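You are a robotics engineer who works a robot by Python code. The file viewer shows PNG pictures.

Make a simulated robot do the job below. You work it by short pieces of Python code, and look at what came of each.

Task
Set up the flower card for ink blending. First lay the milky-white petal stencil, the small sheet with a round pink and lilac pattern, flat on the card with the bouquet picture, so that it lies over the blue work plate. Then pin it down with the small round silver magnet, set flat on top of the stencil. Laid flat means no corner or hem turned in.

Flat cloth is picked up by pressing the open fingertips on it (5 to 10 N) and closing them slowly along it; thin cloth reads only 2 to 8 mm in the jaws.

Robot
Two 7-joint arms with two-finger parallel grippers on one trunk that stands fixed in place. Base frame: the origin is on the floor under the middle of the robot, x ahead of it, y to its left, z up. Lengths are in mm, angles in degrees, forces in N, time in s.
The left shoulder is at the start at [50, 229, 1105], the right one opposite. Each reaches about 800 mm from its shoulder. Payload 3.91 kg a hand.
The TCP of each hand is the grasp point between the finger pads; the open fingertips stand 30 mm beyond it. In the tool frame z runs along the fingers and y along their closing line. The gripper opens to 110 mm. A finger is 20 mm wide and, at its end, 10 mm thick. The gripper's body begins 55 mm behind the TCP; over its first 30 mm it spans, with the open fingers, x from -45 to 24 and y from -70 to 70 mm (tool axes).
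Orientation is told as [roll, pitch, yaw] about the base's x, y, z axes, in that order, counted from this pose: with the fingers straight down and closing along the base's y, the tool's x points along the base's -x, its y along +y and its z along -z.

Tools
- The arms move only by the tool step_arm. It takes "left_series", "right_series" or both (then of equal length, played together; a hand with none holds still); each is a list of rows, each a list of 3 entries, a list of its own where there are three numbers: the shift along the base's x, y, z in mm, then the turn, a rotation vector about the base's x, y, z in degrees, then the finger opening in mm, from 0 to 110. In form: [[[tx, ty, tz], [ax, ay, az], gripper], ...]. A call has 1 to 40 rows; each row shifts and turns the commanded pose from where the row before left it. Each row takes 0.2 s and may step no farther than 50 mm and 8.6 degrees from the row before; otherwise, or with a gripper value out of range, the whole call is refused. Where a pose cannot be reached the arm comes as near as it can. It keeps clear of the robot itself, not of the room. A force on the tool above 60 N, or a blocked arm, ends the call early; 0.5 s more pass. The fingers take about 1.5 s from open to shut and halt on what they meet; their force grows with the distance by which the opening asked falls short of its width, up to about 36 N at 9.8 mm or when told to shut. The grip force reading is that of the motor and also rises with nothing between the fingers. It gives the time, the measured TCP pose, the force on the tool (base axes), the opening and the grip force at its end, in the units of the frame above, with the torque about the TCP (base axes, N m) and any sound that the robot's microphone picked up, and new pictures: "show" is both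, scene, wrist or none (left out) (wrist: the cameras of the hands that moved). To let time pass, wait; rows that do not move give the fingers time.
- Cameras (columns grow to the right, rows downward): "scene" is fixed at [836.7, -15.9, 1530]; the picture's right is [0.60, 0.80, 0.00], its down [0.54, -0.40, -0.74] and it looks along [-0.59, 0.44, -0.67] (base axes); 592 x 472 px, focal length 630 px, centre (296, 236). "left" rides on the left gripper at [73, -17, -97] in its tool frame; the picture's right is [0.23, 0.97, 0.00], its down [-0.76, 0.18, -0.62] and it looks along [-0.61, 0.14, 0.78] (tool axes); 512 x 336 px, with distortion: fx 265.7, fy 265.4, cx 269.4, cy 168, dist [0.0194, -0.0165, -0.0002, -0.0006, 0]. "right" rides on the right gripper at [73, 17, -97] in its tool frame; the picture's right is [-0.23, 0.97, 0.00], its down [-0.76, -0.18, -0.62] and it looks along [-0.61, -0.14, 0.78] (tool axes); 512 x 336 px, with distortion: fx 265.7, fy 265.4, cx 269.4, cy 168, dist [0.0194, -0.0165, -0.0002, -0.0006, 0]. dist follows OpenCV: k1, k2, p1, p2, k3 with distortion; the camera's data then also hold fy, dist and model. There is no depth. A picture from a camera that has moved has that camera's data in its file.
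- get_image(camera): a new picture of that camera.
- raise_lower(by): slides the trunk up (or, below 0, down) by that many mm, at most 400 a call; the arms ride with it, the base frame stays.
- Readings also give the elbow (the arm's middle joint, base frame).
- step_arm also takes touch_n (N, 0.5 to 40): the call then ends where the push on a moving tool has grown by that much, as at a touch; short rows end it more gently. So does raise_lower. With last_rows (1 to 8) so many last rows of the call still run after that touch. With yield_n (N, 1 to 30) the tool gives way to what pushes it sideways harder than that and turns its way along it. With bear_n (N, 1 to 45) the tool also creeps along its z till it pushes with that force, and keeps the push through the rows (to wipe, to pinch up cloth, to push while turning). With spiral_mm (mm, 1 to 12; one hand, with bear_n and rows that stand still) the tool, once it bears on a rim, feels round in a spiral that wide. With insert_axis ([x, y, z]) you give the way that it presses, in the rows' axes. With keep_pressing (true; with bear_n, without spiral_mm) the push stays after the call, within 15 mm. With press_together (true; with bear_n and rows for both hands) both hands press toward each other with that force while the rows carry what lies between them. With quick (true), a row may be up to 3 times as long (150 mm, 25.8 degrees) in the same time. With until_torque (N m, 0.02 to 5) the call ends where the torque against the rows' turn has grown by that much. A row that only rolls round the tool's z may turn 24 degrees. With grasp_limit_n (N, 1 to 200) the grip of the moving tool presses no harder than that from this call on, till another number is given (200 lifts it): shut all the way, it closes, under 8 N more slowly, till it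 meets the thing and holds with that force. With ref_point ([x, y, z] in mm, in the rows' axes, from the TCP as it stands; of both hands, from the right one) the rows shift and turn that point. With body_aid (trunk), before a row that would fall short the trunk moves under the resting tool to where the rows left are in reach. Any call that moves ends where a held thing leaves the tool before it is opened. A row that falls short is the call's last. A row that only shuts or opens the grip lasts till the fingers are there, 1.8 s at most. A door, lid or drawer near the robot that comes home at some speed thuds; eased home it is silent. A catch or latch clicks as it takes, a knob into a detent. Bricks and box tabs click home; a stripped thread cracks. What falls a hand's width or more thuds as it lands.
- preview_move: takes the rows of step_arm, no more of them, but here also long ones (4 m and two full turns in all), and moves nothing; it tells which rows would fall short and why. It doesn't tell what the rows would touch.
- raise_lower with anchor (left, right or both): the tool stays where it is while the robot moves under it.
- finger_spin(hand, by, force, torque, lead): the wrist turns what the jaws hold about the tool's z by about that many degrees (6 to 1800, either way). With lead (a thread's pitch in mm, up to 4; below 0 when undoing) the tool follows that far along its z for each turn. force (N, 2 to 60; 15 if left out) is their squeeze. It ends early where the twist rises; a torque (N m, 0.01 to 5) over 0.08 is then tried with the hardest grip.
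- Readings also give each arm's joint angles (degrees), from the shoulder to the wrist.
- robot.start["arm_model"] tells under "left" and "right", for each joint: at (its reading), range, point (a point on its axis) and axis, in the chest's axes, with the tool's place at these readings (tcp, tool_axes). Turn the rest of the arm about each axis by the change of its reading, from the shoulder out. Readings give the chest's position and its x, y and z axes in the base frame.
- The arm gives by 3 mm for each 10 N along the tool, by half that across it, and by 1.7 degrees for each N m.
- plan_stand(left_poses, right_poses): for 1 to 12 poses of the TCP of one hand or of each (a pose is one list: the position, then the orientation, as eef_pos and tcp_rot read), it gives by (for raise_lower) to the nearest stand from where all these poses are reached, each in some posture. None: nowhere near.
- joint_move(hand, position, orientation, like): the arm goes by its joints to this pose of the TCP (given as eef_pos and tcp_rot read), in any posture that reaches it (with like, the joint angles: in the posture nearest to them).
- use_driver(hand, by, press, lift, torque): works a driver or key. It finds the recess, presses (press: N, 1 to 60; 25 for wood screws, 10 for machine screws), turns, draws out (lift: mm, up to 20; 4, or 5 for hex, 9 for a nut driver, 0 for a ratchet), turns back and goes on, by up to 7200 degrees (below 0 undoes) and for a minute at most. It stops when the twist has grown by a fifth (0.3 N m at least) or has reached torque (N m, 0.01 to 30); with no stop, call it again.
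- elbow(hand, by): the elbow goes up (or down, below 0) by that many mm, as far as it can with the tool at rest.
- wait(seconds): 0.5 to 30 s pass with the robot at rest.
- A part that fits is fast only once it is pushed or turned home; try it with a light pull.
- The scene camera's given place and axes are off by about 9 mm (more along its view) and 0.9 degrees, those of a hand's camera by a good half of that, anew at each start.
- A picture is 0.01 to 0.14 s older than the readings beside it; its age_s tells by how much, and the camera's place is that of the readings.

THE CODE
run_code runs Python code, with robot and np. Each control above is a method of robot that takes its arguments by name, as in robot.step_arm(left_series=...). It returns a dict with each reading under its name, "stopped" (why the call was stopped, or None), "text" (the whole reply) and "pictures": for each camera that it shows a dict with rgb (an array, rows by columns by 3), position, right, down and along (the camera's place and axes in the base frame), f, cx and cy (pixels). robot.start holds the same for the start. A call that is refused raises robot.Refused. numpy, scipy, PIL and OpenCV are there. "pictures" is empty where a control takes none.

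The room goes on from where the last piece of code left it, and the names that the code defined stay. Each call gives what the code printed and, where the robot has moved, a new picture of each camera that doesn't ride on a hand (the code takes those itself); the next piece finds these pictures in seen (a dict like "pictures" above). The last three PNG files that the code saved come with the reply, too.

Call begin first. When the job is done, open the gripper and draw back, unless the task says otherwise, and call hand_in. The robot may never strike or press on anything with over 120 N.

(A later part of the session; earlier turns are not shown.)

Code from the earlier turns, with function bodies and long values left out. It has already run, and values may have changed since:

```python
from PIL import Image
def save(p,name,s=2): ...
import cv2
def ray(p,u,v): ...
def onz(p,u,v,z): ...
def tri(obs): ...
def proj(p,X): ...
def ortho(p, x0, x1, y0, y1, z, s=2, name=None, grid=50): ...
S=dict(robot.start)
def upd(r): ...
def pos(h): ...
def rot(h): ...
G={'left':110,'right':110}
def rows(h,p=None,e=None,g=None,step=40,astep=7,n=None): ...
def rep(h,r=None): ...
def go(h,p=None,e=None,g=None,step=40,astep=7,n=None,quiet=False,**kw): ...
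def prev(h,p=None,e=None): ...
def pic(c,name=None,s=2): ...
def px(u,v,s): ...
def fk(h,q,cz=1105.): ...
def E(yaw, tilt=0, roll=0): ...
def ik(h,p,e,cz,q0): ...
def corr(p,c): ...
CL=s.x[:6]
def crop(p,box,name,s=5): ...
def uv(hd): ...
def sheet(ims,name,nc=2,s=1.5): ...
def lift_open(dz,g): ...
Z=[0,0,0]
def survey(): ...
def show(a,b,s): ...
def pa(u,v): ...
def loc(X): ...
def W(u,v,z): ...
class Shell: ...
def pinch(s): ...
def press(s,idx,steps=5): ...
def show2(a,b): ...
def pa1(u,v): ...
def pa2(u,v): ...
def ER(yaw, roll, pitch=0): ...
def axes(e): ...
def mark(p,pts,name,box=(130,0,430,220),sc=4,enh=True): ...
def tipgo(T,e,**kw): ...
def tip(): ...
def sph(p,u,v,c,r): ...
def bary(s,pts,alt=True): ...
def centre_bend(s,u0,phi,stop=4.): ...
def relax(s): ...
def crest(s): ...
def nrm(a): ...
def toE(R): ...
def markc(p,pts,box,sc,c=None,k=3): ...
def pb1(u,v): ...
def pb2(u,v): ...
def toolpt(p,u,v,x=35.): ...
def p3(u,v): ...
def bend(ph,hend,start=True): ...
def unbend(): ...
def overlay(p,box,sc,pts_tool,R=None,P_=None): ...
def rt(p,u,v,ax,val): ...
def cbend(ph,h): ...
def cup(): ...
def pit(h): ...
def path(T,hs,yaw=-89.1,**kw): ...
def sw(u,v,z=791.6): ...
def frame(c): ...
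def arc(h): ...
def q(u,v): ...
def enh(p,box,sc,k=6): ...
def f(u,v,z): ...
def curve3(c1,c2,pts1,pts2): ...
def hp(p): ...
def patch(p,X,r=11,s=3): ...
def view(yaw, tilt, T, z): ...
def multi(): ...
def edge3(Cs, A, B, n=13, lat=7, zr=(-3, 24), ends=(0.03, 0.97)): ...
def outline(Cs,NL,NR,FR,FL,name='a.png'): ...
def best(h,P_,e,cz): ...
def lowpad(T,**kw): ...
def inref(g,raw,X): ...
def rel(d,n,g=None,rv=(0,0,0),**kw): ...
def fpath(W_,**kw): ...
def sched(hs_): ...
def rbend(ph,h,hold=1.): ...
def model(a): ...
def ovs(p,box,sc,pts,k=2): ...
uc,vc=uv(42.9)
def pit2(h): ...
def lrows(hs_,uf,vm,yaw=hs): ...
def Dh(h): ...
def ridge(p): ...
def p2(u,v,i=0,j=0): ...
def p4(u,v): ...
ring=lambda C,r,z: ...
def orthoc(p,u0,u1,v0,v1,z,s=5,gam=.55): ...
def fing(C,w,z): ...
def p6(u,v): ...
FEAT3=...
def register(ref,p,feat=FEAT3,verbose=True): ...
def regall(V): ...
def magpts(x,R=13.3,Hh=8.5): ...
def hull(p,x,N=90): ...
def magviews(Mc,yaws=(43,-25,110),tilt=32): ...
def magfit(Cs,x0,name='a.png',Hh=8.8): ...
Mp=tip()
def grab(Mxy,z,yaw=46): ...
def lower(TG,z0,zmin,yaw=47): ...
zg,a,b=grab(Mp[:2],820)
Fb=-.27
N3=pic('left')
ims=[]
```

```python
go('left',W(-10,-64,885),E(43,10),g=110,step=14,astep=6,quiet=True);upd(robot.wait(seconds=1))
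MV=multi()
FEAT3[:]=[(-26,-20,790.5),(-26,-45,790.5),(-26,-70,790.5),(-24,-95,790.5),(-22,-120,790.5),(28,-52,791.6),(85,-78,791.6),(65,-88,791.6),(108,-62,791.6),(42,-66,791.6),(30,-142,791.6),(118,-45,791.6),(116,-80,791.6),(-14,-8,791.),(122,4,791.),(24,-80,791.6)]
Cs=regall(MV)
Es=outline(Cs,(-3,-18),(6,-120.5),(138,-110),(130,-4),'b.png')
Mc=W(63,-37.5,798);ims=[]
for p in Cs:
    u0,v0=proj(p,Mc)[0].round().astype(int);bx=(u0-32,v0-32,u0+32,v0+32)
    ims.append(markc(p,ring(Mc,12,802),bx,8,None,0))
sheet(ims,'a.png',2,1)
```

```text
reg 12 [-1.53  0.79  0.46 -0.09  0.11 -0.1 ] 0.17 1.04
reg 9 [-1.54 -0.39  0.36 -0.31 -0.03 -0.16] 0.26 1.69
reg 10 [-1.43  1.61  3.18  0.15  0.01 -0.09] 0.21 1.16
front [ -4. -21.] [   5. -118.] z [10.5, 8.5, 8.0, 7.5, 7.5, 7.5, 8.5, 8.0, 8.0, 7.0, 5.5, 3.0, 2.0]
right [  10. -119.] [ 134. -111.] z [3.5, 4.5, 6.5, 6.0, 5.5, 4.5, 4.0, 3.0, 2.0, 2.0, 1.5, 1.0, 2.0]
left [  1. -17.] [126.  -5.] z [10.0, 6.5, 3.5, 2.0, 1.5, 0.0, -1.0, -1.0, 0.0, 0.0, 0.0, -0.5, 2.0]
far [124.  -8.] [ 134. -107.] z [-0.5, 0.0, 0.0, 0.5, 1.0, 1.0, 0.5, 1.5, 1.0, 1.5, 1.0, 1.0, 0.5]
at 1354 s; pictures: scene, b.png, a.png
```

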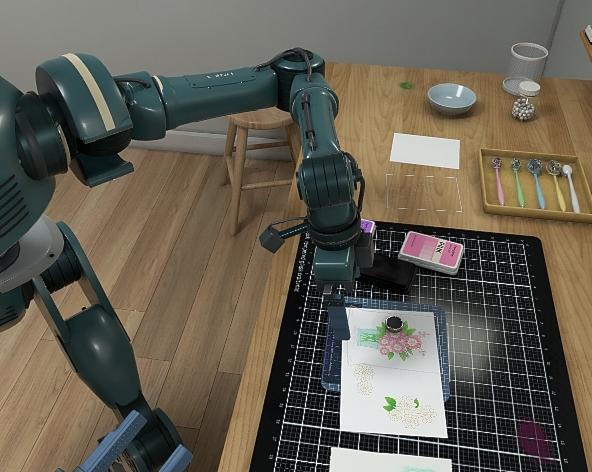

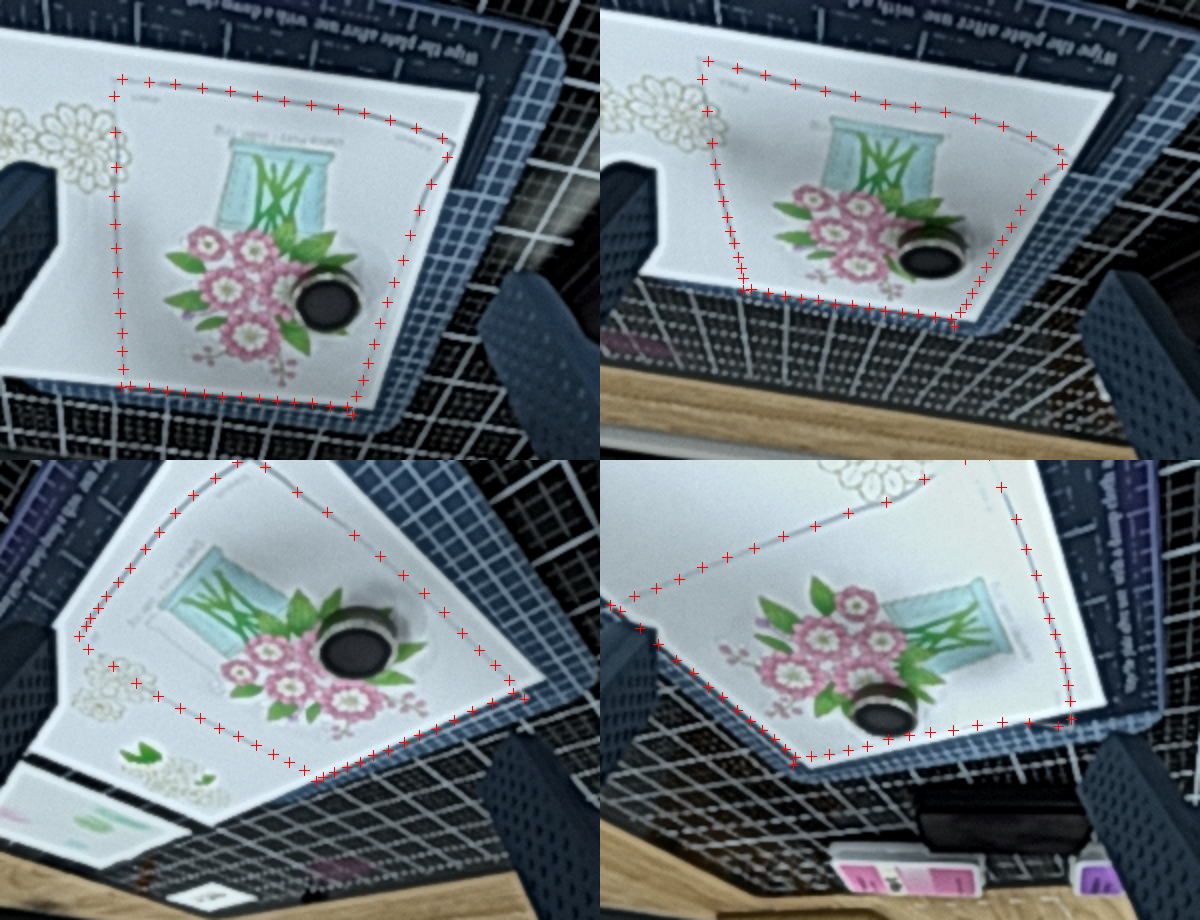

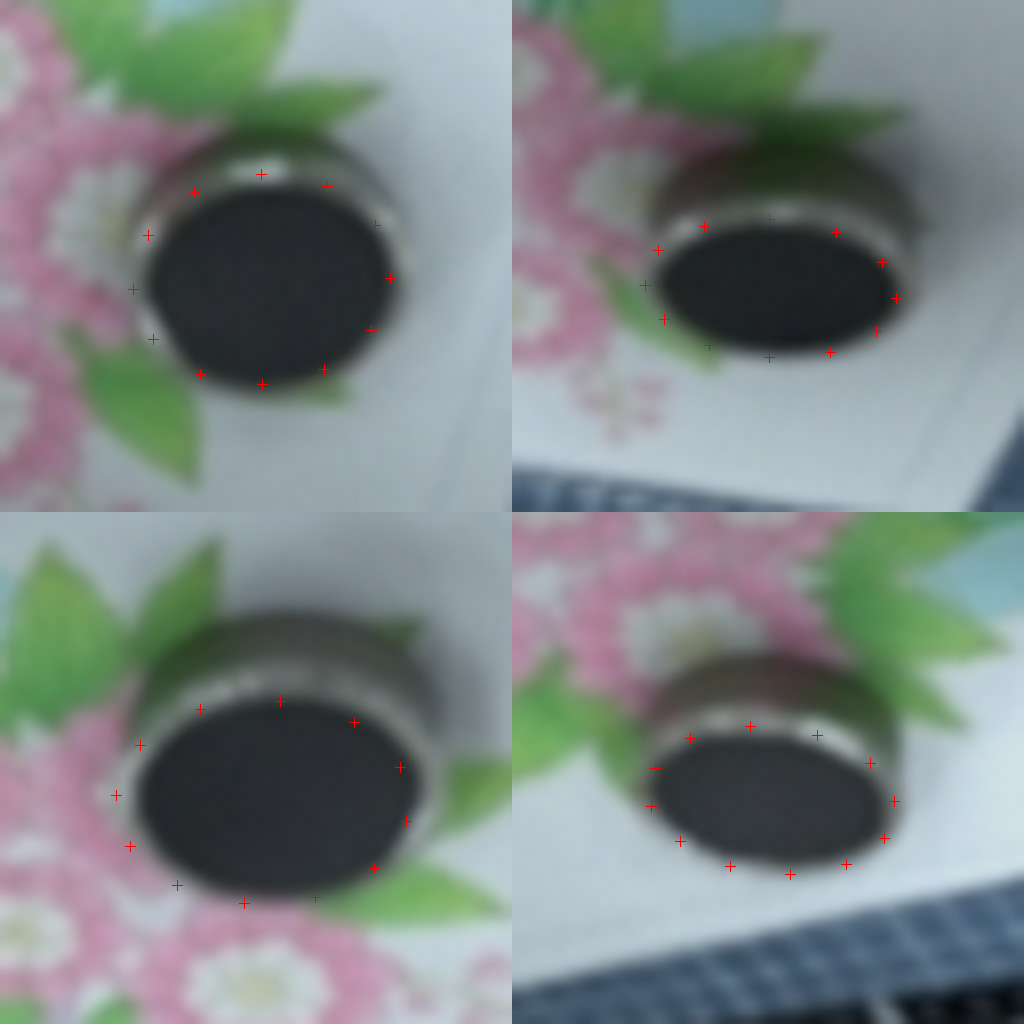

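```python
Mc=W(62.5,-37,798)
go('left',Mc*[1,1,0]+[0,0,865],E(47,0),g=42,step=12,astep=5);upd(robot.wait(seconds=2))
go('left',Mc*[1,1,0]+[0,0,838],step=4,quiet=True);upd(robot.wait(seconds=.6));M1=pic('left')
c=corr(M1,CL);g=M1['rgb'].astype(float).mean(2);u0,v0=proj(c,Mc+[0,0,4])[0].round().astype(int)
m=(cv2.GaussianBlur(g,(0,0),1)<52).astype(np.uint8);n_,lab=cv2.connectedComponents(cv2.morphologyEx(m,cv2.MORPH_OPEN,np.ones((9,9),np.uint8)));yy,xx=np.where(lab==lab[v0,u0]);print(len(xx))
Mt=onz(c,xx.mean(),yy.mean(),802.2);print(loc(Mt))
if 600<len(xx)<2200 and np.linalg.norm((Mt-Mc)[:2])<5: Mc=Mt
go('left',Mc*[1,1,0]+[0,0,826.5],step=.8,touch_n=1.6);upd(robot.wait(seconds=3));print(S['left_mean force']);M2=pic('left');zg=pos('left')[2]
r=upd(robot.step_arm(left_series=[[Z,Z,w] for w in (38,34,31,28,25,22,18,14,14,14,14)],grasp_limit_n=10));G['left']=14;rep('left')
for i in range(7):
    upd(robot.step_arm(left_series=[[[0,0,.35],Z,14]]*2));upd(robot.wait(seconds=2.5));print(round(pos('left')[2]-zg,1),S['left_mean force'])
rel(np.array([0,0,8.]),6);rel(np.array([0,0,32.]),7);M3=pic('left')
Image.fromarray(np.hstack([markc(p,[],(200,50,350,190),4,CL,0) for p in (M1,M2,M3)])).save('a.png')
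```

```text
left t 1356.3 pos [431.8, 478.6, 864.1] rot [0.5, 0.0, 47.1] F [0.7, -0.4, -0.9] T [-0.02, -0.03, 0.04] w 83.2 ff 0.0 stop None
1185
[ 63.67 -36.98  10.6 ]
left t 1364.2 pos [432.5, 478.2, 826.8] rot [0.4, -0.1, 47.1] F [0.0, 0.6, 0.1] T [-0.03, 0.01, 0.02] w 41.7 ff 0.1 stop None
[-0.05, -0.05, 0.05]
left t 1369.6 pos [432.5, 478.1, 826.3] rot [0.4, -0.1, 47.1] F [1.0, 0.1, 0.4] T [-0.01, -0.02, 0.04] w 26.4 ff 9.5 stop None
0.0 [0.03, 0.04, -0.05]
0.0 [0.09, 0.09, 0.16]
1.0 [0.04, 0.1, -0.01]
1.8 [-0.05, 0.27, 0.0]
1.8 [-0.05, 0.26, -0.08]
1.8 [-0.23, -0.05, -0.06]
3.2 [0.2, 0.09, -0.2]
left t 1392.4 pos [433.1, 478.7, 837.9] rot [0.4, -0.1, 47.1] F [0.8, -0.4, 0.2] T [0.0, 0.01, -0.02] w 26.4 ff 9.0 stop None
left t 1394.2 pos [432.1, 476.6, 868.3] rot [0.3, -0.1, 47.1] F [-1.1, 0.0, 0.5] T [0.0, -0.02, 0.0] w 26.4 ff 9.4 stop None
at 1394 s; pictures: scene, a.png
```

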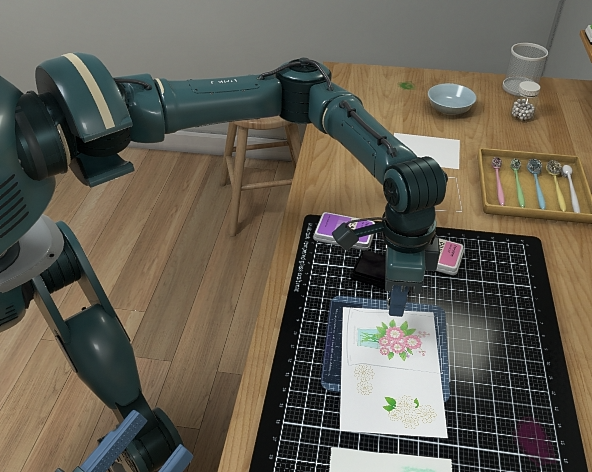

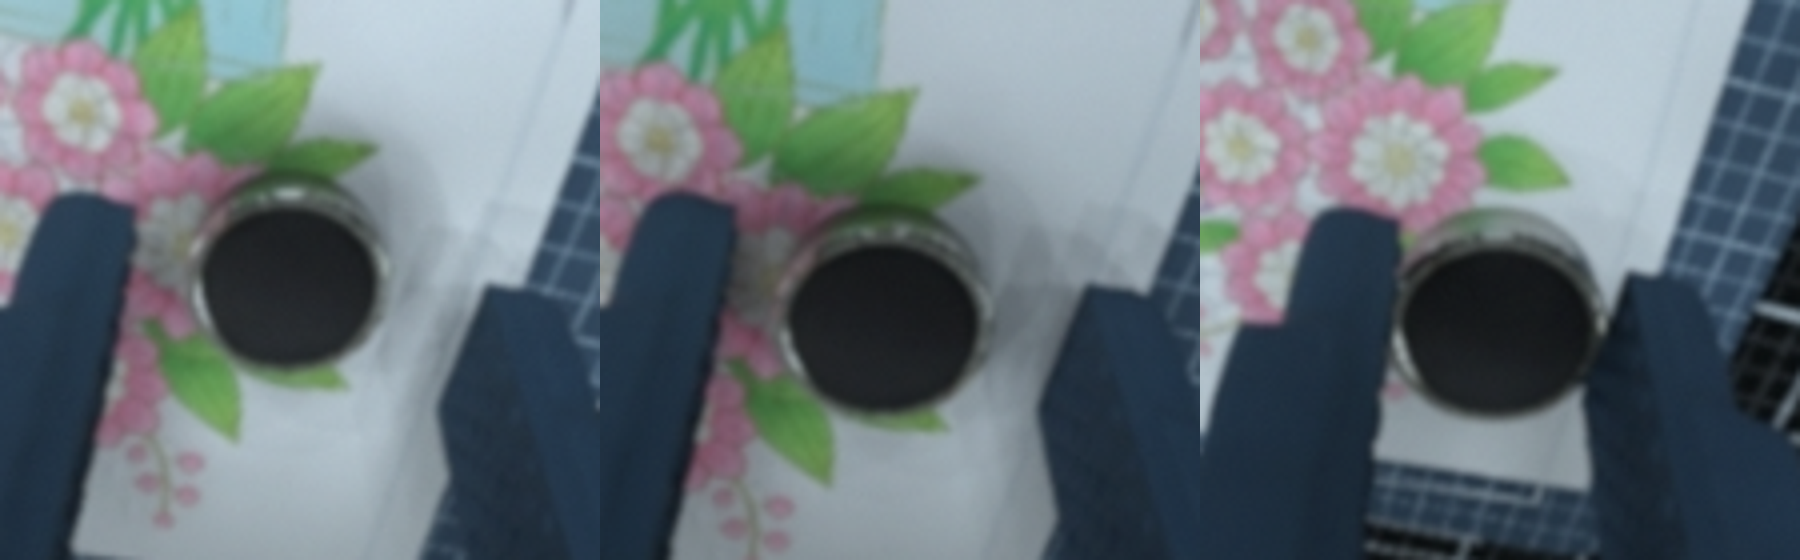

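```python
prev('right',[420,-170,990])
go('right',[420,-170,990],step=15)
F0=W(-72,-110,786.5)
go('left',F0*[1,1,0]+[0,0,870],E(-47,0),step=12,astep=5)
go('left',F0*[1,1,0]+[0,0,826],step=4)
r=upd(robot.step_arm(left_series=[[[0,0,-.3],Z,14]]*40,touch_n=1.5));rep('left')
r=upd(robot.step_arm(left_series=[[Z,Z,w] for w in (22,27,32,38,42,42)]));G['left']=42;rep('left');Mp=tip();N4=pic('left')
rel(np.array([0,0,12.]),6);rel(np.array([0,0,45.]),6);N5=pic('left')
for t in (-60,54):
    e=E(-47,t);prev('left',Mp*[1,1,0]+[0,0,800]-30*axes(e)[:,2],e)
Image.fromarray(np.hstack([markc(p,[Mp*[1,1,0]+[0,0,795.7]],(200,30,350,190),5,CL,0) for p in (N4,N5)])).save('b.png')
```

```text
every row is in reach
right t 1397.9 pos [419.6, -170.4, 988.8] rot [155.4, 73.7, 81.1] F [-0.1, 0.2, 0.5] T [-0.03, 0.01, 0.0] w 60.1 ff 0.2 stop None
left t 1402.2 pos [383.7, 334.4, 871.5] rot [-0.3, 0.0, -47.0] F [0.7, -0.1, -0.2] T [-0.05, -0.01, 0.02] w 26.4 ff 9.6 stop None
left t 1405.1 pos [382.9, 331.6, 826.1] rot [-0.3, 0.0, -47.0] F [0.4, -0.3, -1.5] T [-0.03, -0.01, -0.02] w 26.4 ff 8.8 stop None
left t 1408.7 pos [383.4, 331.8, 822.6] rot [-0.3, 0.0, -47.0] F [-0.2, 0.4, -0.4] T [0.03, 0.0, -0.01] w 26.4 ff 9.9 stop stopped in row 16 (left hand): the force on the tool changed by as much as was asked; the commanded pose now lies on the row's line, as far along as the tool got
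left t 1410.3 pos [383.5, 331.7, 822.6] rot [-0.3, 0.0, -47.0] F [0.4, -0.9, 0.1] T [0.01, 0.0, 0.02] w 42.1 ff 0.0 stop None
left t 1411.8 pos [382.5, 331.1, 834.3] rot [-0.3, -0.1, -47.0] F [0.2, -1.0, 0.4] T [0.01, 0.01, -0.03] w 42.1 ff 0.0 stop None
left t 1413.4 pos [383.6, 331.8, 879.3] rot [-0.3, -0.1, -47.0] F [0.2, 0.2, -0.3] T [-0.01, 0.01, 0.01] w 42.1 ff 0.0 stop None
every row is in reach
every row is in reach
at 1413 s; pictures: scene, b.png
```

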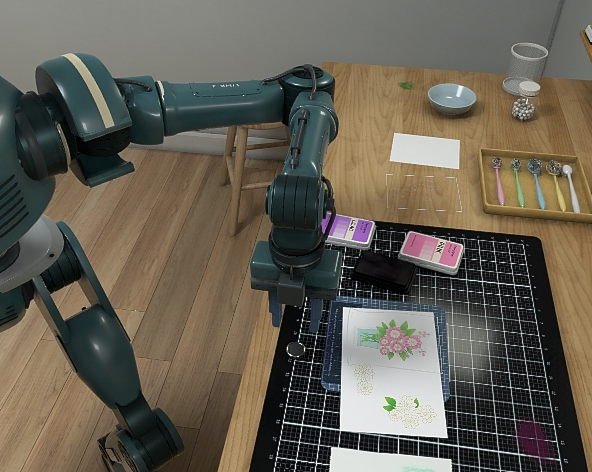

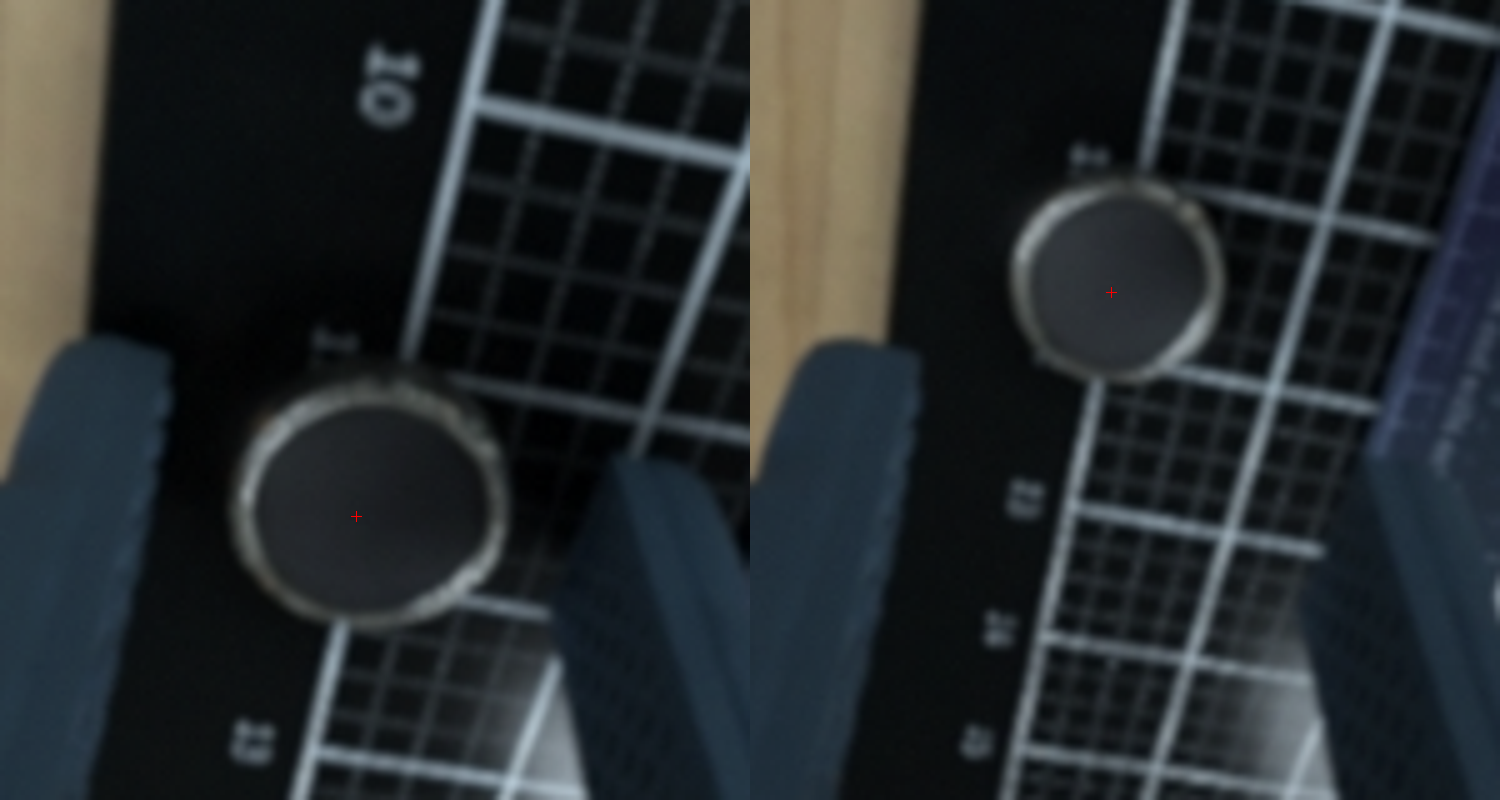

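```python
def p5(u,v): x,y=px(u,v,5);return x+200,y+30
Cd=onz(corr(N4,CL),*p5(372,508),795.7);print(Cd,Mp);Cd[2]=791.1
e=E(-47,-60);R=axes(e);Tp=Cd+4*R[:,2]+7.9*R[:,0];print(Tp,R.round(2))
tipgo(Tp+[0,0,60],e,g=40,step=8,astep=4);print(S['left_joint angles'],S['left_elbow'])
tipgo(Tp+[0,0,18],e,step=4,touch_n=3);upd(robot.wait(seconds=.6));A1=pic('left');s1=pic('scene')
Image.fromarray(np.hstack([markc(A1,ring(Cd,13.2,795.7),(200,30,350,190),5,CL,0),markc(s1,[],(230,290,390,450),5,None,0)])).save('b.png')
```

```text
[383.51 333.42 795.7 ] [383.39 331.59 792.6 ]
[378.45 338.84 795.94] [[-0.34  0.73 -0.59]
 [ 0.37  0.68  0.63]
 [ 0.87  0.   -0.5 ]]
left t 1417.0 pos [395.2, 320.5, 871.1] rot [0.2, 60.4, -46.8] F [-0.2, -0.2, 0.4] T [-0.01, -0.01, 0.01] w 39.9 ff 0.1 stop None
[107.9, 28.5, -136.2, 87.4, 109.8, -115.4, -1.3] [319.8, 367.5, 1130.2]
left t 1419.7 pos [396.9, 320.2, 828.6] rot [0.2, 59.9, -46.7] F [0.0, -0.6, -0.8] T [-0.02, 0.02, -0.03] w 39.9 ff 0.1 stop None
at 1420 s; pictures: scene, b.png
```

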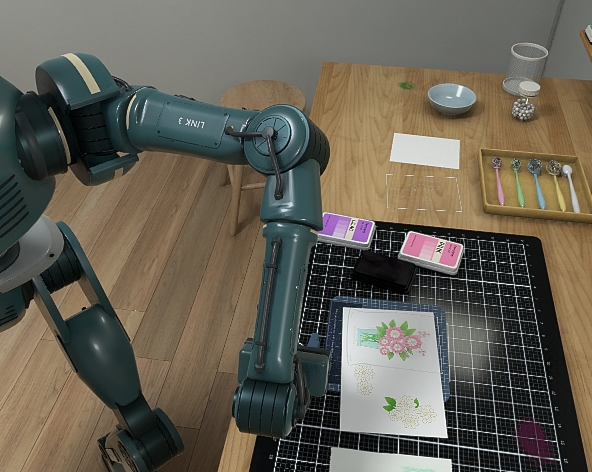

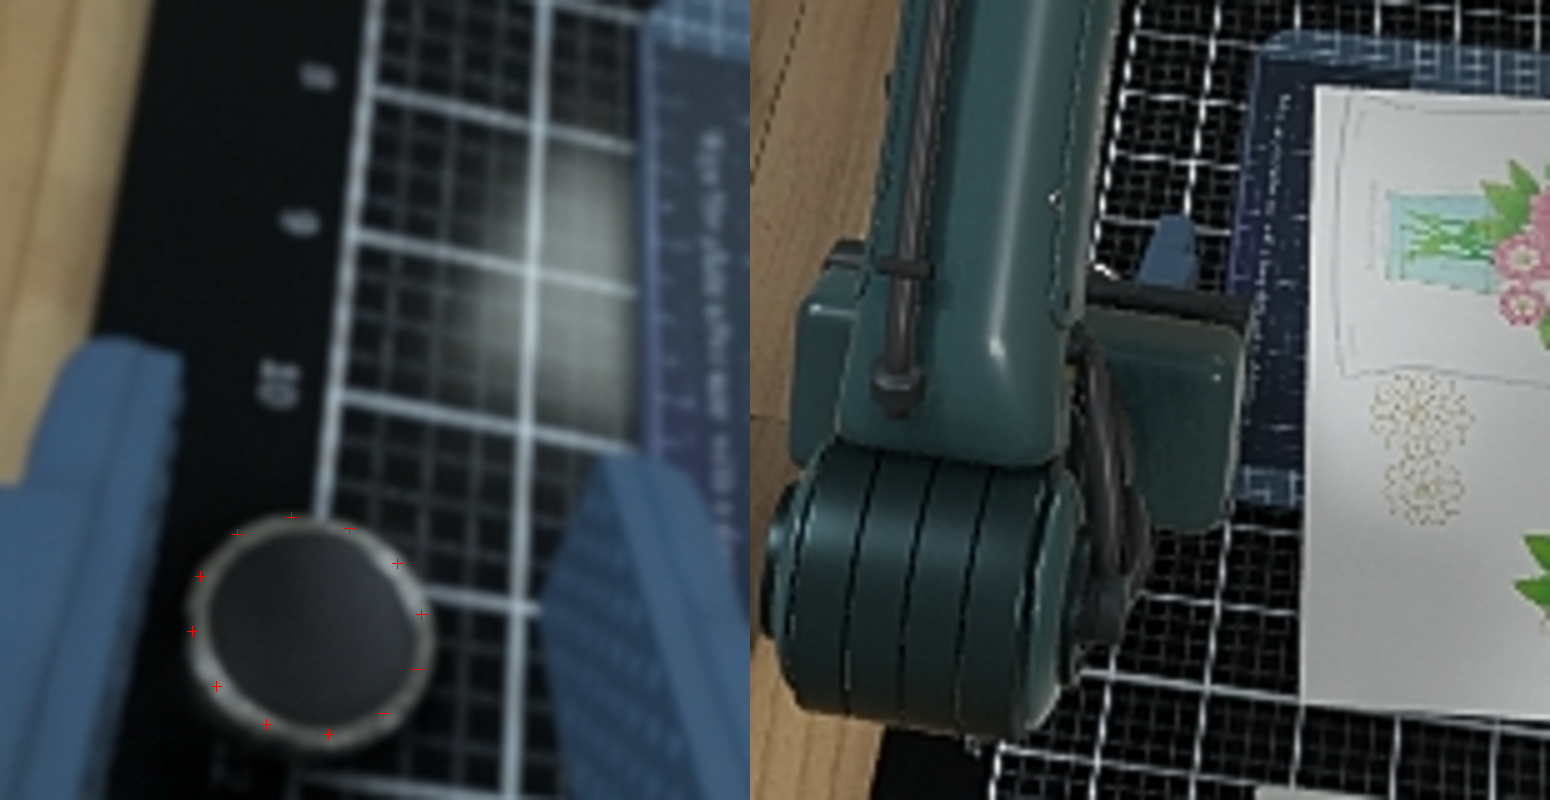

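```python
tipgo(Tp+[0,0,4],e,step=1.2,touch_n=2)
if not S['stopped']:
    d=Tp-tip();d[2]=-7;rel(d,26,touch_n=1.6)
print(tip(),Tp)
rel(np.array([0,0,.9]),3);upd(robot.wait(seconds=1.5));print(tip(),S['left_mean force']);A1=pic('left')
Rn=axes(S['left_tcp_rot']);Cm=onz(corr(A1,CL),*proj(corr(A1,CL),Cd+[0,0,4.6])[0],795.7);print('disc in tool, from tip',Rn.T@(Cd-tip()))
Image.fromarray(markc(A1,ring(Cd,13.2,795.7),(200,50,350,190),5,CL,0)).save('b.png')
```

```text
left t 1423.0 pos [395.0, 319.9, 815.8] rot [-0.5, 59.7, -47.4] F [0.4, -0.2, 0.5] T [0.0, -0.02, 0.0] w 39.9 ff 0.1 stop None
left t 1427.7 pos [395.3, 319.6, 810.7] rot [-0.7, 60.3, -47.7] F [-0.4, 1.3, 0.8] T [0.0, 0.01, -0.01] w 39.9 ff 0.0 stop stopped in row 21 (left hand): the force on the tool changed by as much as was asked; the commanded pose now lies on the row's line, as far along as the tool got
[377.49 338.63 795.84] [378.45 338.84 795.94]
left t 1428.5 pos [395.9, 319.1, 810.6] rot [-0.7, 60.3, -47.7] F [1.0, 0.1, 0.0] T [0.01, -0.02, 0.04] w 39.9 ff 0.1 stop None
[378.09 338.03 795.64] [-0.12, 0.05, 0.22]
disc in tool, from tip [-7.44  0.86 -3.89]
at 1430 s; pictures: scene, b.png
```

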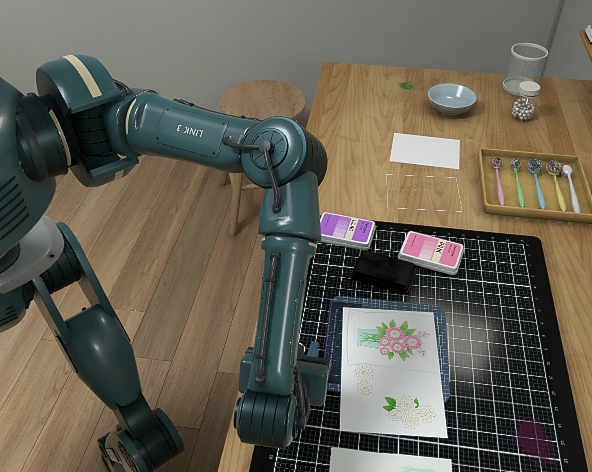

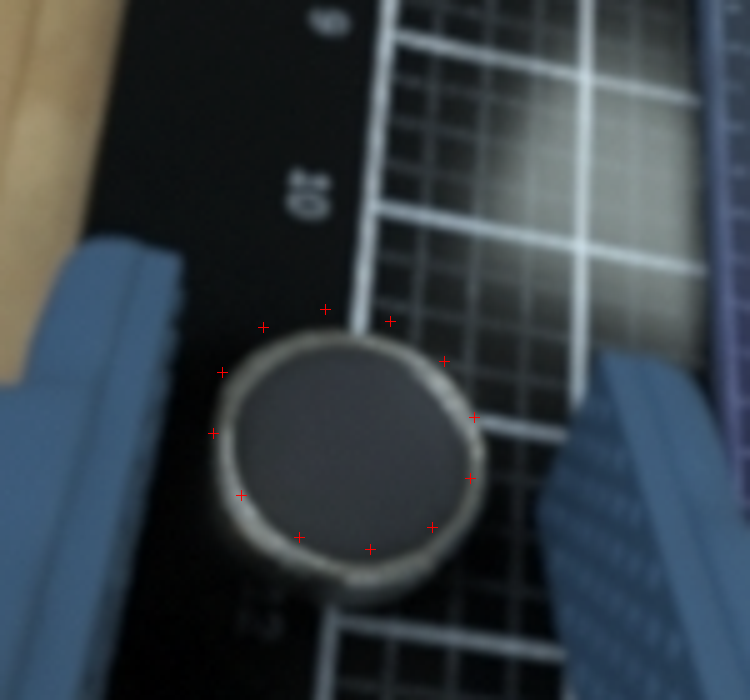

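```python
rel(2.2*uv(-47)[0]+[0,0,.3],5,touch_n=2);A1=pic('left')
r=upd(robot.step_arm(left_series=[[Z,Z,w] for w in (36,33,30,27,24,20,16,12,12,12,12)],grasp_limit_n=18));G['left']=12;rep('left');A2=pic('left')
rel(np.array([0,0,10.]),6);rel(np.array([0,0,50.]),8);A3=pic('left')
Image.fromarray(np.hstack([markc(p,[],(200,50,350,200),4,CL,0) for p in (A1,A2,A3)])).save('b.png')
```

```text
left t 1431.3 pos [398.6, 319.1, 811.0] rot [-0.7, 60.3, -47.7] F [0.2, 0.9, -0.2] T [-0.03, -0.01, 0.01] w 39.9 ff 0.0 stop None
left t 1433.7 pos [398.6, 319.1, 811.1] rot [-0.7, 60.3, -47.7] F [-1.3, -0.7, -0.4] T [0.0, -0.01, -0.02] w 25.6 ff 15.9 stop None
left t 1435.2 pos [396.7, 317.9, 820.9] rot [-0.7, 60.3, -47.7] F [0.5, -0.1, -0.3] T [0.0, -0.02, 0.02] w 25.6 ff 16.2 stop None
left t 1437.2 pos [396.7, 317.7, 871.4] rot [-0.7, 60.1, -47.7] F [-0.3, 0.3, -0.2] T [-0.01, 0.01, -0.03] w 25.6 ff 15.9 stop None
at 1437 s; pictures: scene, b.png
```

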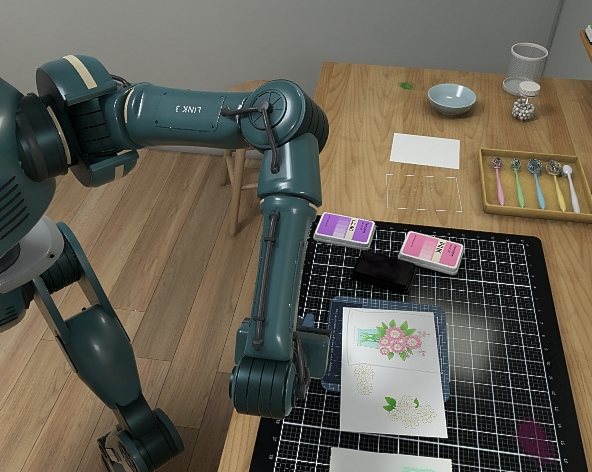

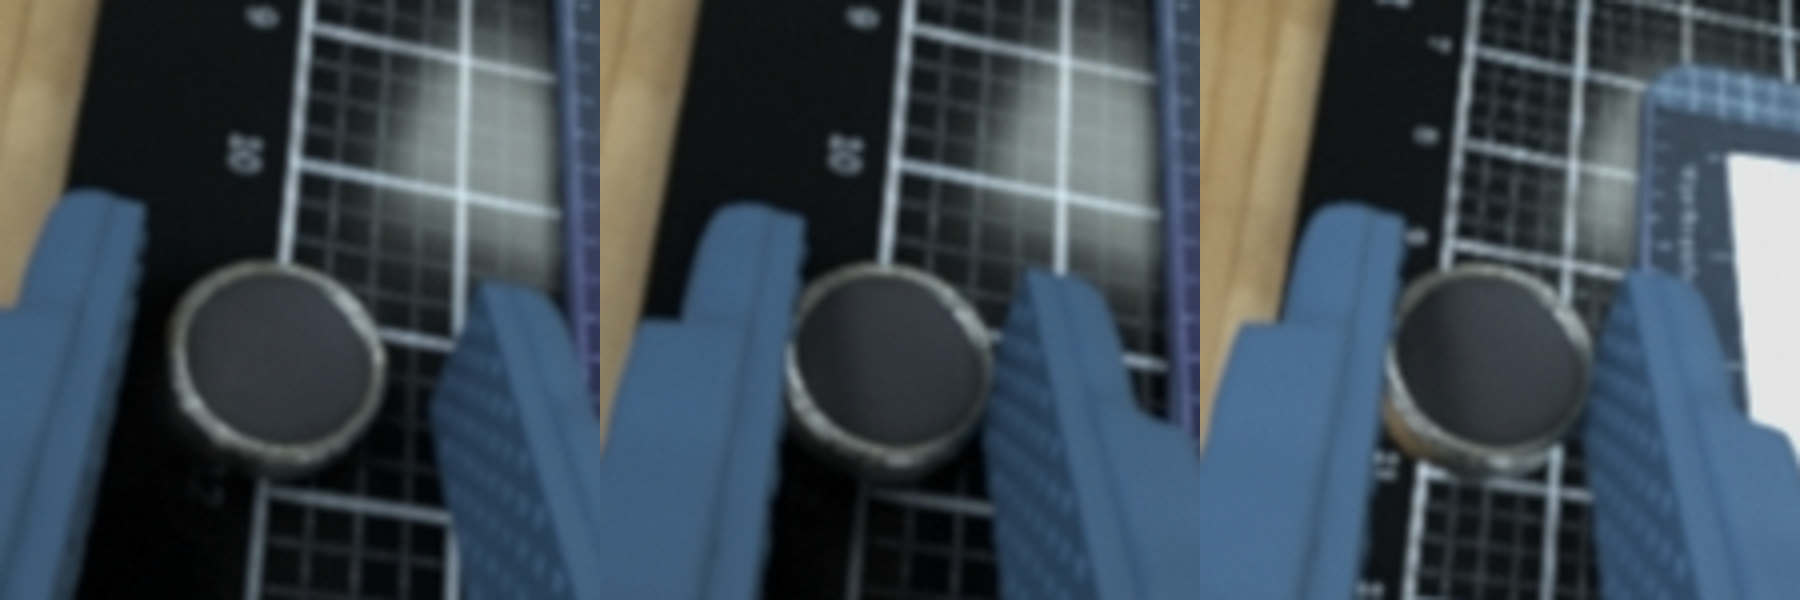

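```python
RL=W(190,-115,786.5);print(RL)
tipgo(F0+[0,0,100],E(-47,-10),step=8,astep=4,quiet=True)
tipgo(RL+[0,0,100]-60*uc,E(-47,20),step=10,astep=4,quiet=True)
e=E(-47,54);prev('left',RL+[0,0,12]-30*axes(e)[:,2],e)
tipgo(RL+[0,0,70],e,step=8,astep=3);print(S['left_joint angles'],S['left_elbow'])
tipgo(RL+[0,0,40],e,step=4,touch_n=2);upd(robot.wait(seconds=.6));A1=pic('left');s1=pic('scene')
Image.fromarray(np.hstack([markc(A1,[],(130,0,430,200),4,CL,0),markc(s1,[],(392,200,592,400),4,None,0)])).save('b.png')
```

```text
[578.77 507.09 786.5 ]
every row is in reach
left t 1447.6 pos [562.4, 525.7, 872.5] rot [-0.1, -53.8, -46.7] F [-0.1, -0.1, 0.4] T [0.0, -0.01, 0.03] w 25.6 ff 15.9 stop None
[86.0, 65.7, -101.8, 43.3, 155.7, -67.1, -87.9] [195.6, 501.5, 1043.8]
left t 1449.5 pos [563.1, 525.1, 845.1] rot [0.0, -53.8, -47.2] F [0.0, 0.3, 0.9] T [0.02, 0.0, -0.02] w 25.6 ff 16.6 stop None
at 1450 s; pictures: scene, b.png
```

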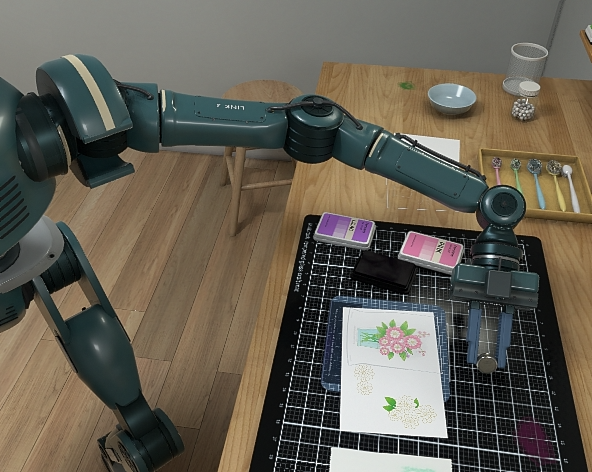

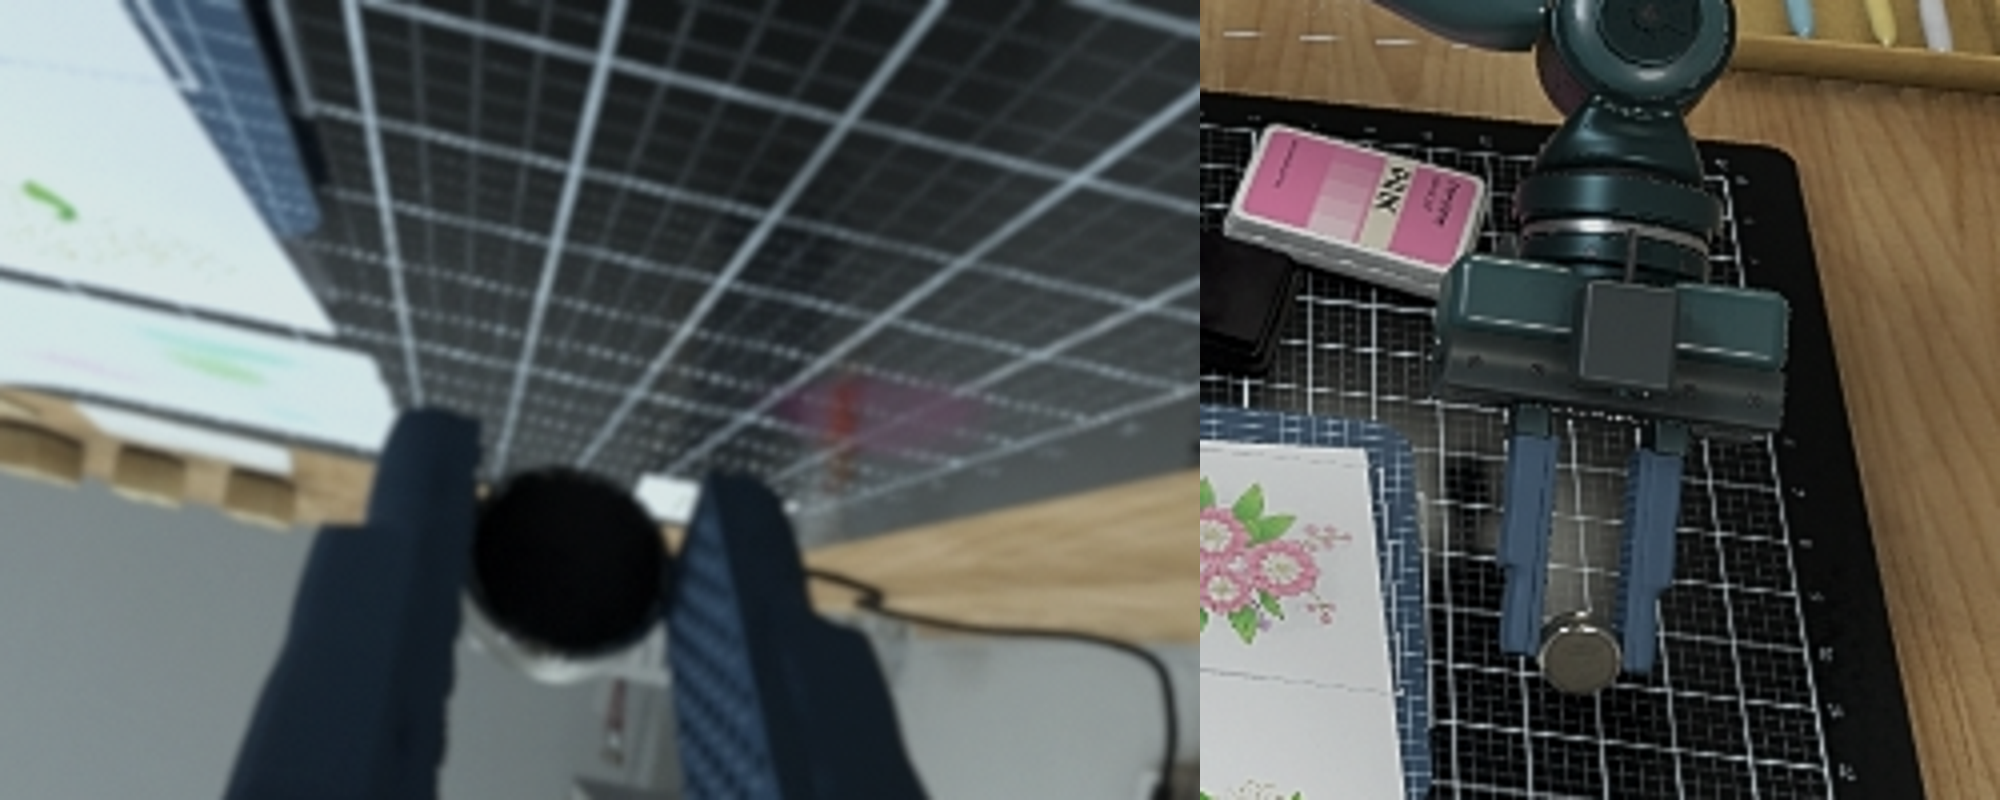

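```python
tipgo(RL+[0,0,20],e,step=2,touch_n=1.8)
if not S['stopped']: tipgo(RL+[0,0,9.5],e,step=.4,touch_n=1.6)
print(tip()-RL);A1=pic('left')
r=upd(robot.step_arm(left_series=[[Z,Z,w] for w in (20,25,30,34,38,38,38,38)]));G['left']=38;rep('left');upd(robot.wait(seconds=1.5))
A2=pic('left');s1=pic('scene')
Image.fromarray(np.hstack([markc(p,[],(200,50,350,200),4,CL,0) for p in (A1,A2)]+[markc(s1,[],(430,290,550,410),5,None,0)])).save('b.png')
```

```text
left t 1452.6 pos [562.6, 526.1, 826.0] rot [0.0, -54.1, -47.0] F [-0.3, -0.7, -0.7] T [0.02, 0.0, 0.06] w 25.6 ff 16.4 stop None
left t 1459.8 pos [562.3, 525.5, 812.2] rot [0.0, -54.1, -46.9] F [0.4, -0.3, 1.5] T [-0.02, 0.0, 0.0] w 25.6 ff 16.3 stop stopped in row 32 (left hand): the force on the tool changed by as much as was asked; the commanded pose now lies on the row's line, as far along as the tool got
[0.14 0.66 8.11]
left t 1461.6 pos [562.9, 525.0, 812.6] rot [0.0, -54.1, -46.9] F [-0.1, 0.3, 0.5] T [0.01, -0.04, -0.02] w 37.9 ff 0.2 stop None
at 1463 s; pictures: scene, b.png
```

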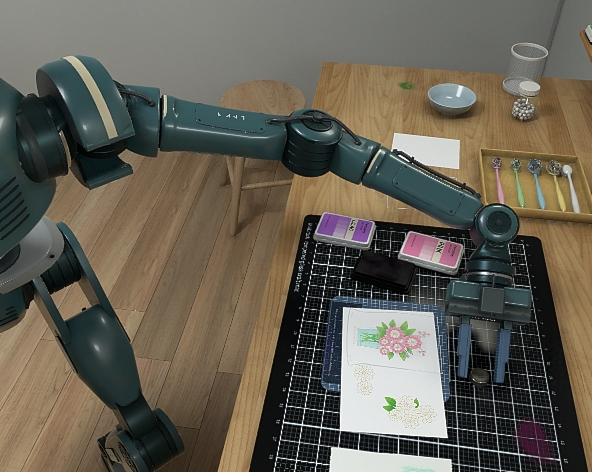

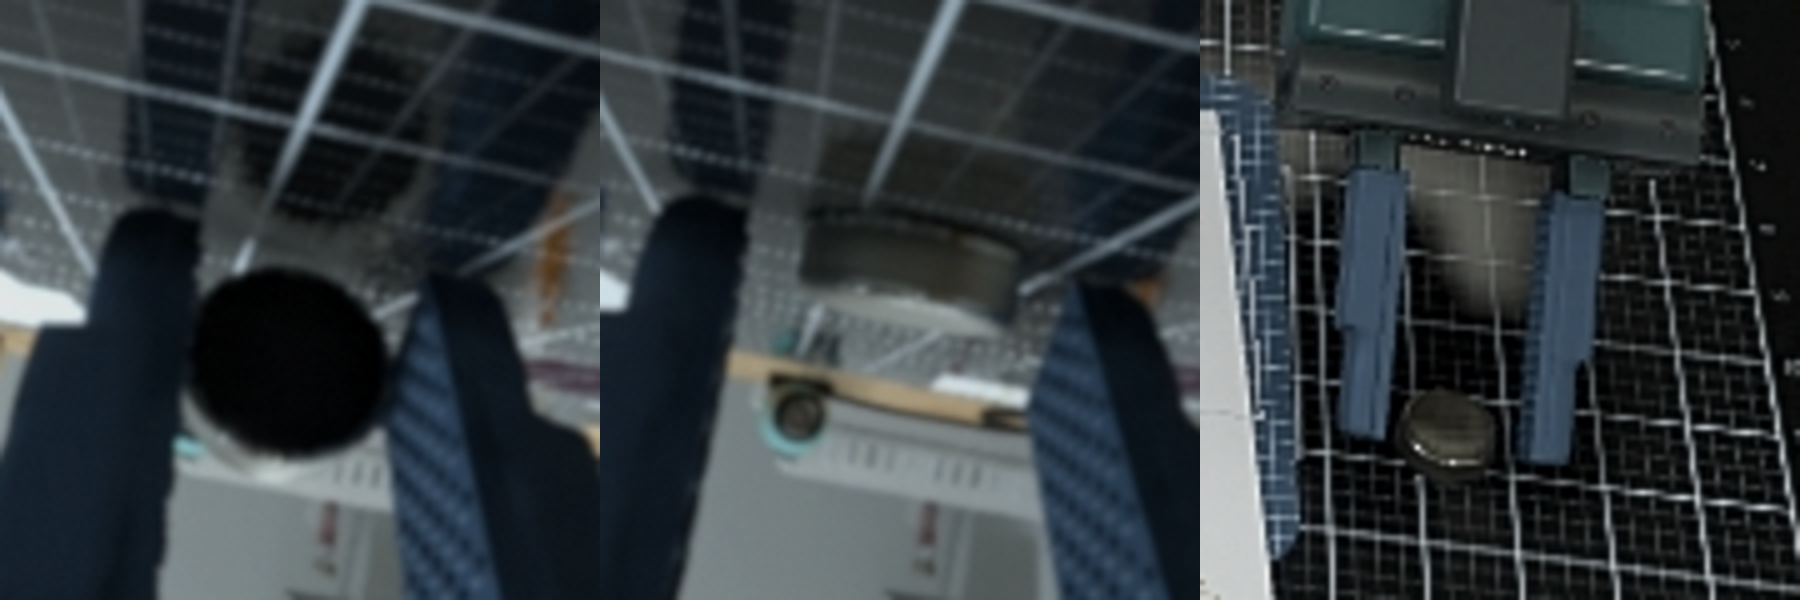

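```python
rel(np.array([0,0,12.]),6);rel(np.array([0,0,45.]),6)
Mg=RL+6*vc;prev('left',Mg*[1,1,0]+[0,0,865],E(46,0))
go('left',Mg*[1,1,0]+[0,0,875],E(-47,10),g=44,step=8,astep=4,quiet=True)
go('left',Mg*[1,1,0]+[0,0,865],E(46,0),step=8,astep=6);print(S['left_joint angles'])
go('left',Mg*[1,1,0]+[0,0,842],step=4);upd(robot.wait(seconds=.8));M1=pic('left')
Image.fromarray(markc(M1,ring(Mg,13.2,795.3)+[Mg+[0,0,8.8]],(200,30,350,180),6,CL,0)).save('b.png')
```

```text
left t 1464.6 pos [562.0, 525.1, 824.8] rot [0.0, -54.1, -46.8] F [0.0, 0.3, 0.3] T [-0.01, -0.02, 0.04] w 37.9 ff 0.1 stop None
left t 1466.2 pos [561.2, 524.7, 870.4] rot [-0.1, -54.0, -46.9] F [0.6, -0.9, -0.2] T [0.0, -0.02, 0.0] w 37.9 ff 0.1 stop None
every row is in reach
left t 1472.6 pos [574.4, 511.2, 864.7] rot [-0.5, 0.1, 46.4] F [0.1, 0.4, -0.4] T [-0.02, 0.01, -0.01] w 44.1 ff 0.0 stop None
[90.0, 44.7, -91.6, 33.0, 91.7, -89.0, 34.7]
left t 1474.0 pos [576.3, 513.5, 841.8] rot [-0.4, 0.2, 46.1] F [0.3, -0.6, 0.4] T [-0.01, -0.02, 0.02] w 44.1 ff 0.0 stop None
at 1475 s; pictures: scene, b.png
```

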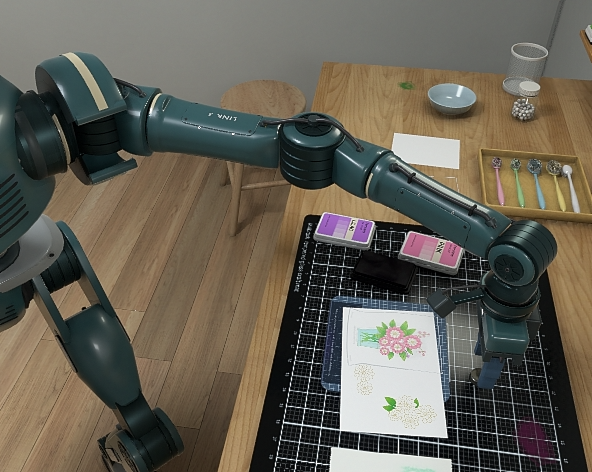

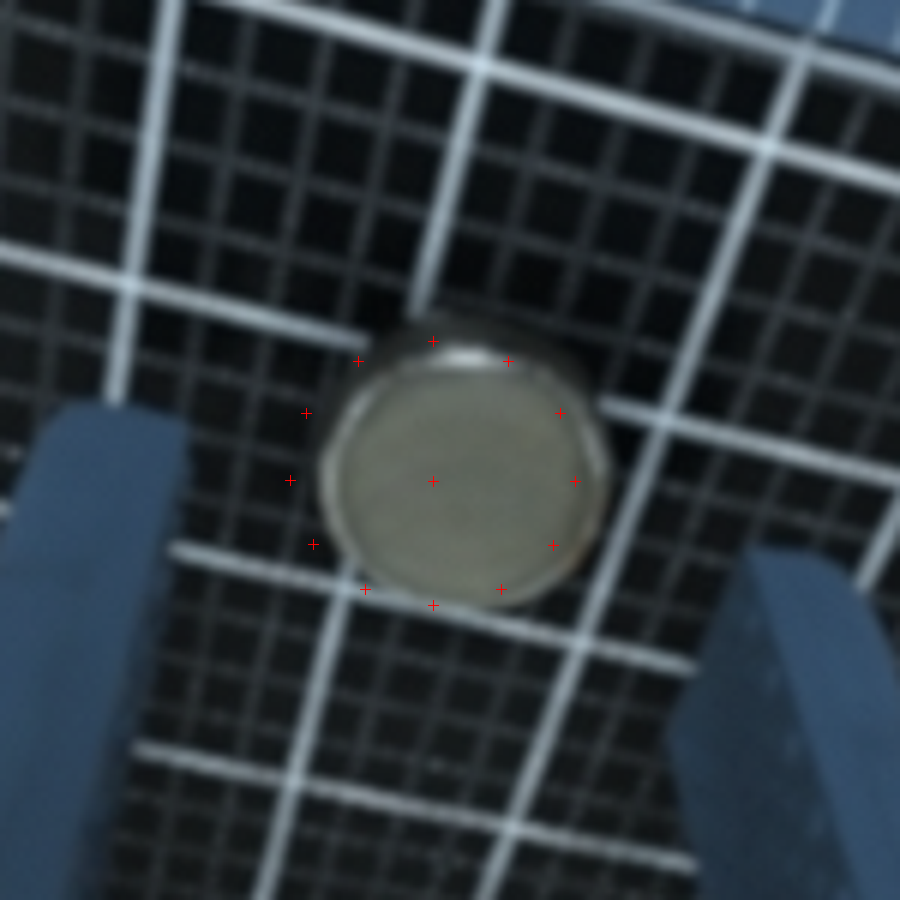

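```python
def p6(u,v): x,y=px(u,v,6);return x+200,y+30
Mg=onz(corr(M1,CL),*p6(465,483),795.3);print(Mg)
zg,a,b=grab(Mg[:2],820);print('zg',zg)
TC=W(62,-138,0)
go('left',TC+[0,0,866],E(47,0),step=12,quiet=True);go('left',TC+[0,0,831],step=4,quiet=True)
r=upd(robot.step_arm(left_series=[[[0,0,-.25],Z,14]]*40,touch_n=1.8));rep('left');upd(robot.wait(seconds=2));print(S['left_mean force']);zc=pos('left')[2]
rel(np.array([0,0,20.]),8);c_=pic('left')
Image.fromarray(np.hstack([markc(p,[],(200,50,350,190),4,CL,0) for p in (a,b,c_)])).save('a.png')
```

```text
[572.21 513.2  795.3 ]
left t 1486.5 pos [573.4, 513.8, 818.1] rot [0.3, -0.2, 46.1] F [0.0, -0.3, -0.1] T [-0.02, -0.01, 0.02] w 26.2 ff 6.8 stop None
left t 1488.4 pos [573.6, 511.6, 828.6] rot [0.3, -0.2, 46.1] F [-0.8, -0.3, 0.6] T [0.01, 0.03, 0.04] w 26.2 ff 6.3 stop None
left t 1490.1 pos [572.4, 513.2, 863.5] rot [0.3, -0.3, 46.1] F [-0.8, -1.2, 0.3] T [-0.02, -0.01, 0.0] w 26.2 ff 6.3 stop None
zg 818.1
left t 1503.0 pos [500.7, 403.3, 826.2] rot [-0.1, 0.0, 46.9] F [0.6, 0.0, 0.4] T [0.04, 0.03, -0.01] w 26.2 ff 6.1 stop None
[0.1, 0.01, -0.22]
left t 1506.9 pos [501.2, 402.8, 845.3] rot [-0.2, 0.0, 46.9] F [0.5, -0.3, -0.4] T [-0.01, 0.0, 0.0] w 26.2 ff 6.8 stop None
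at 1507 s; pictures: scene, a.png
```

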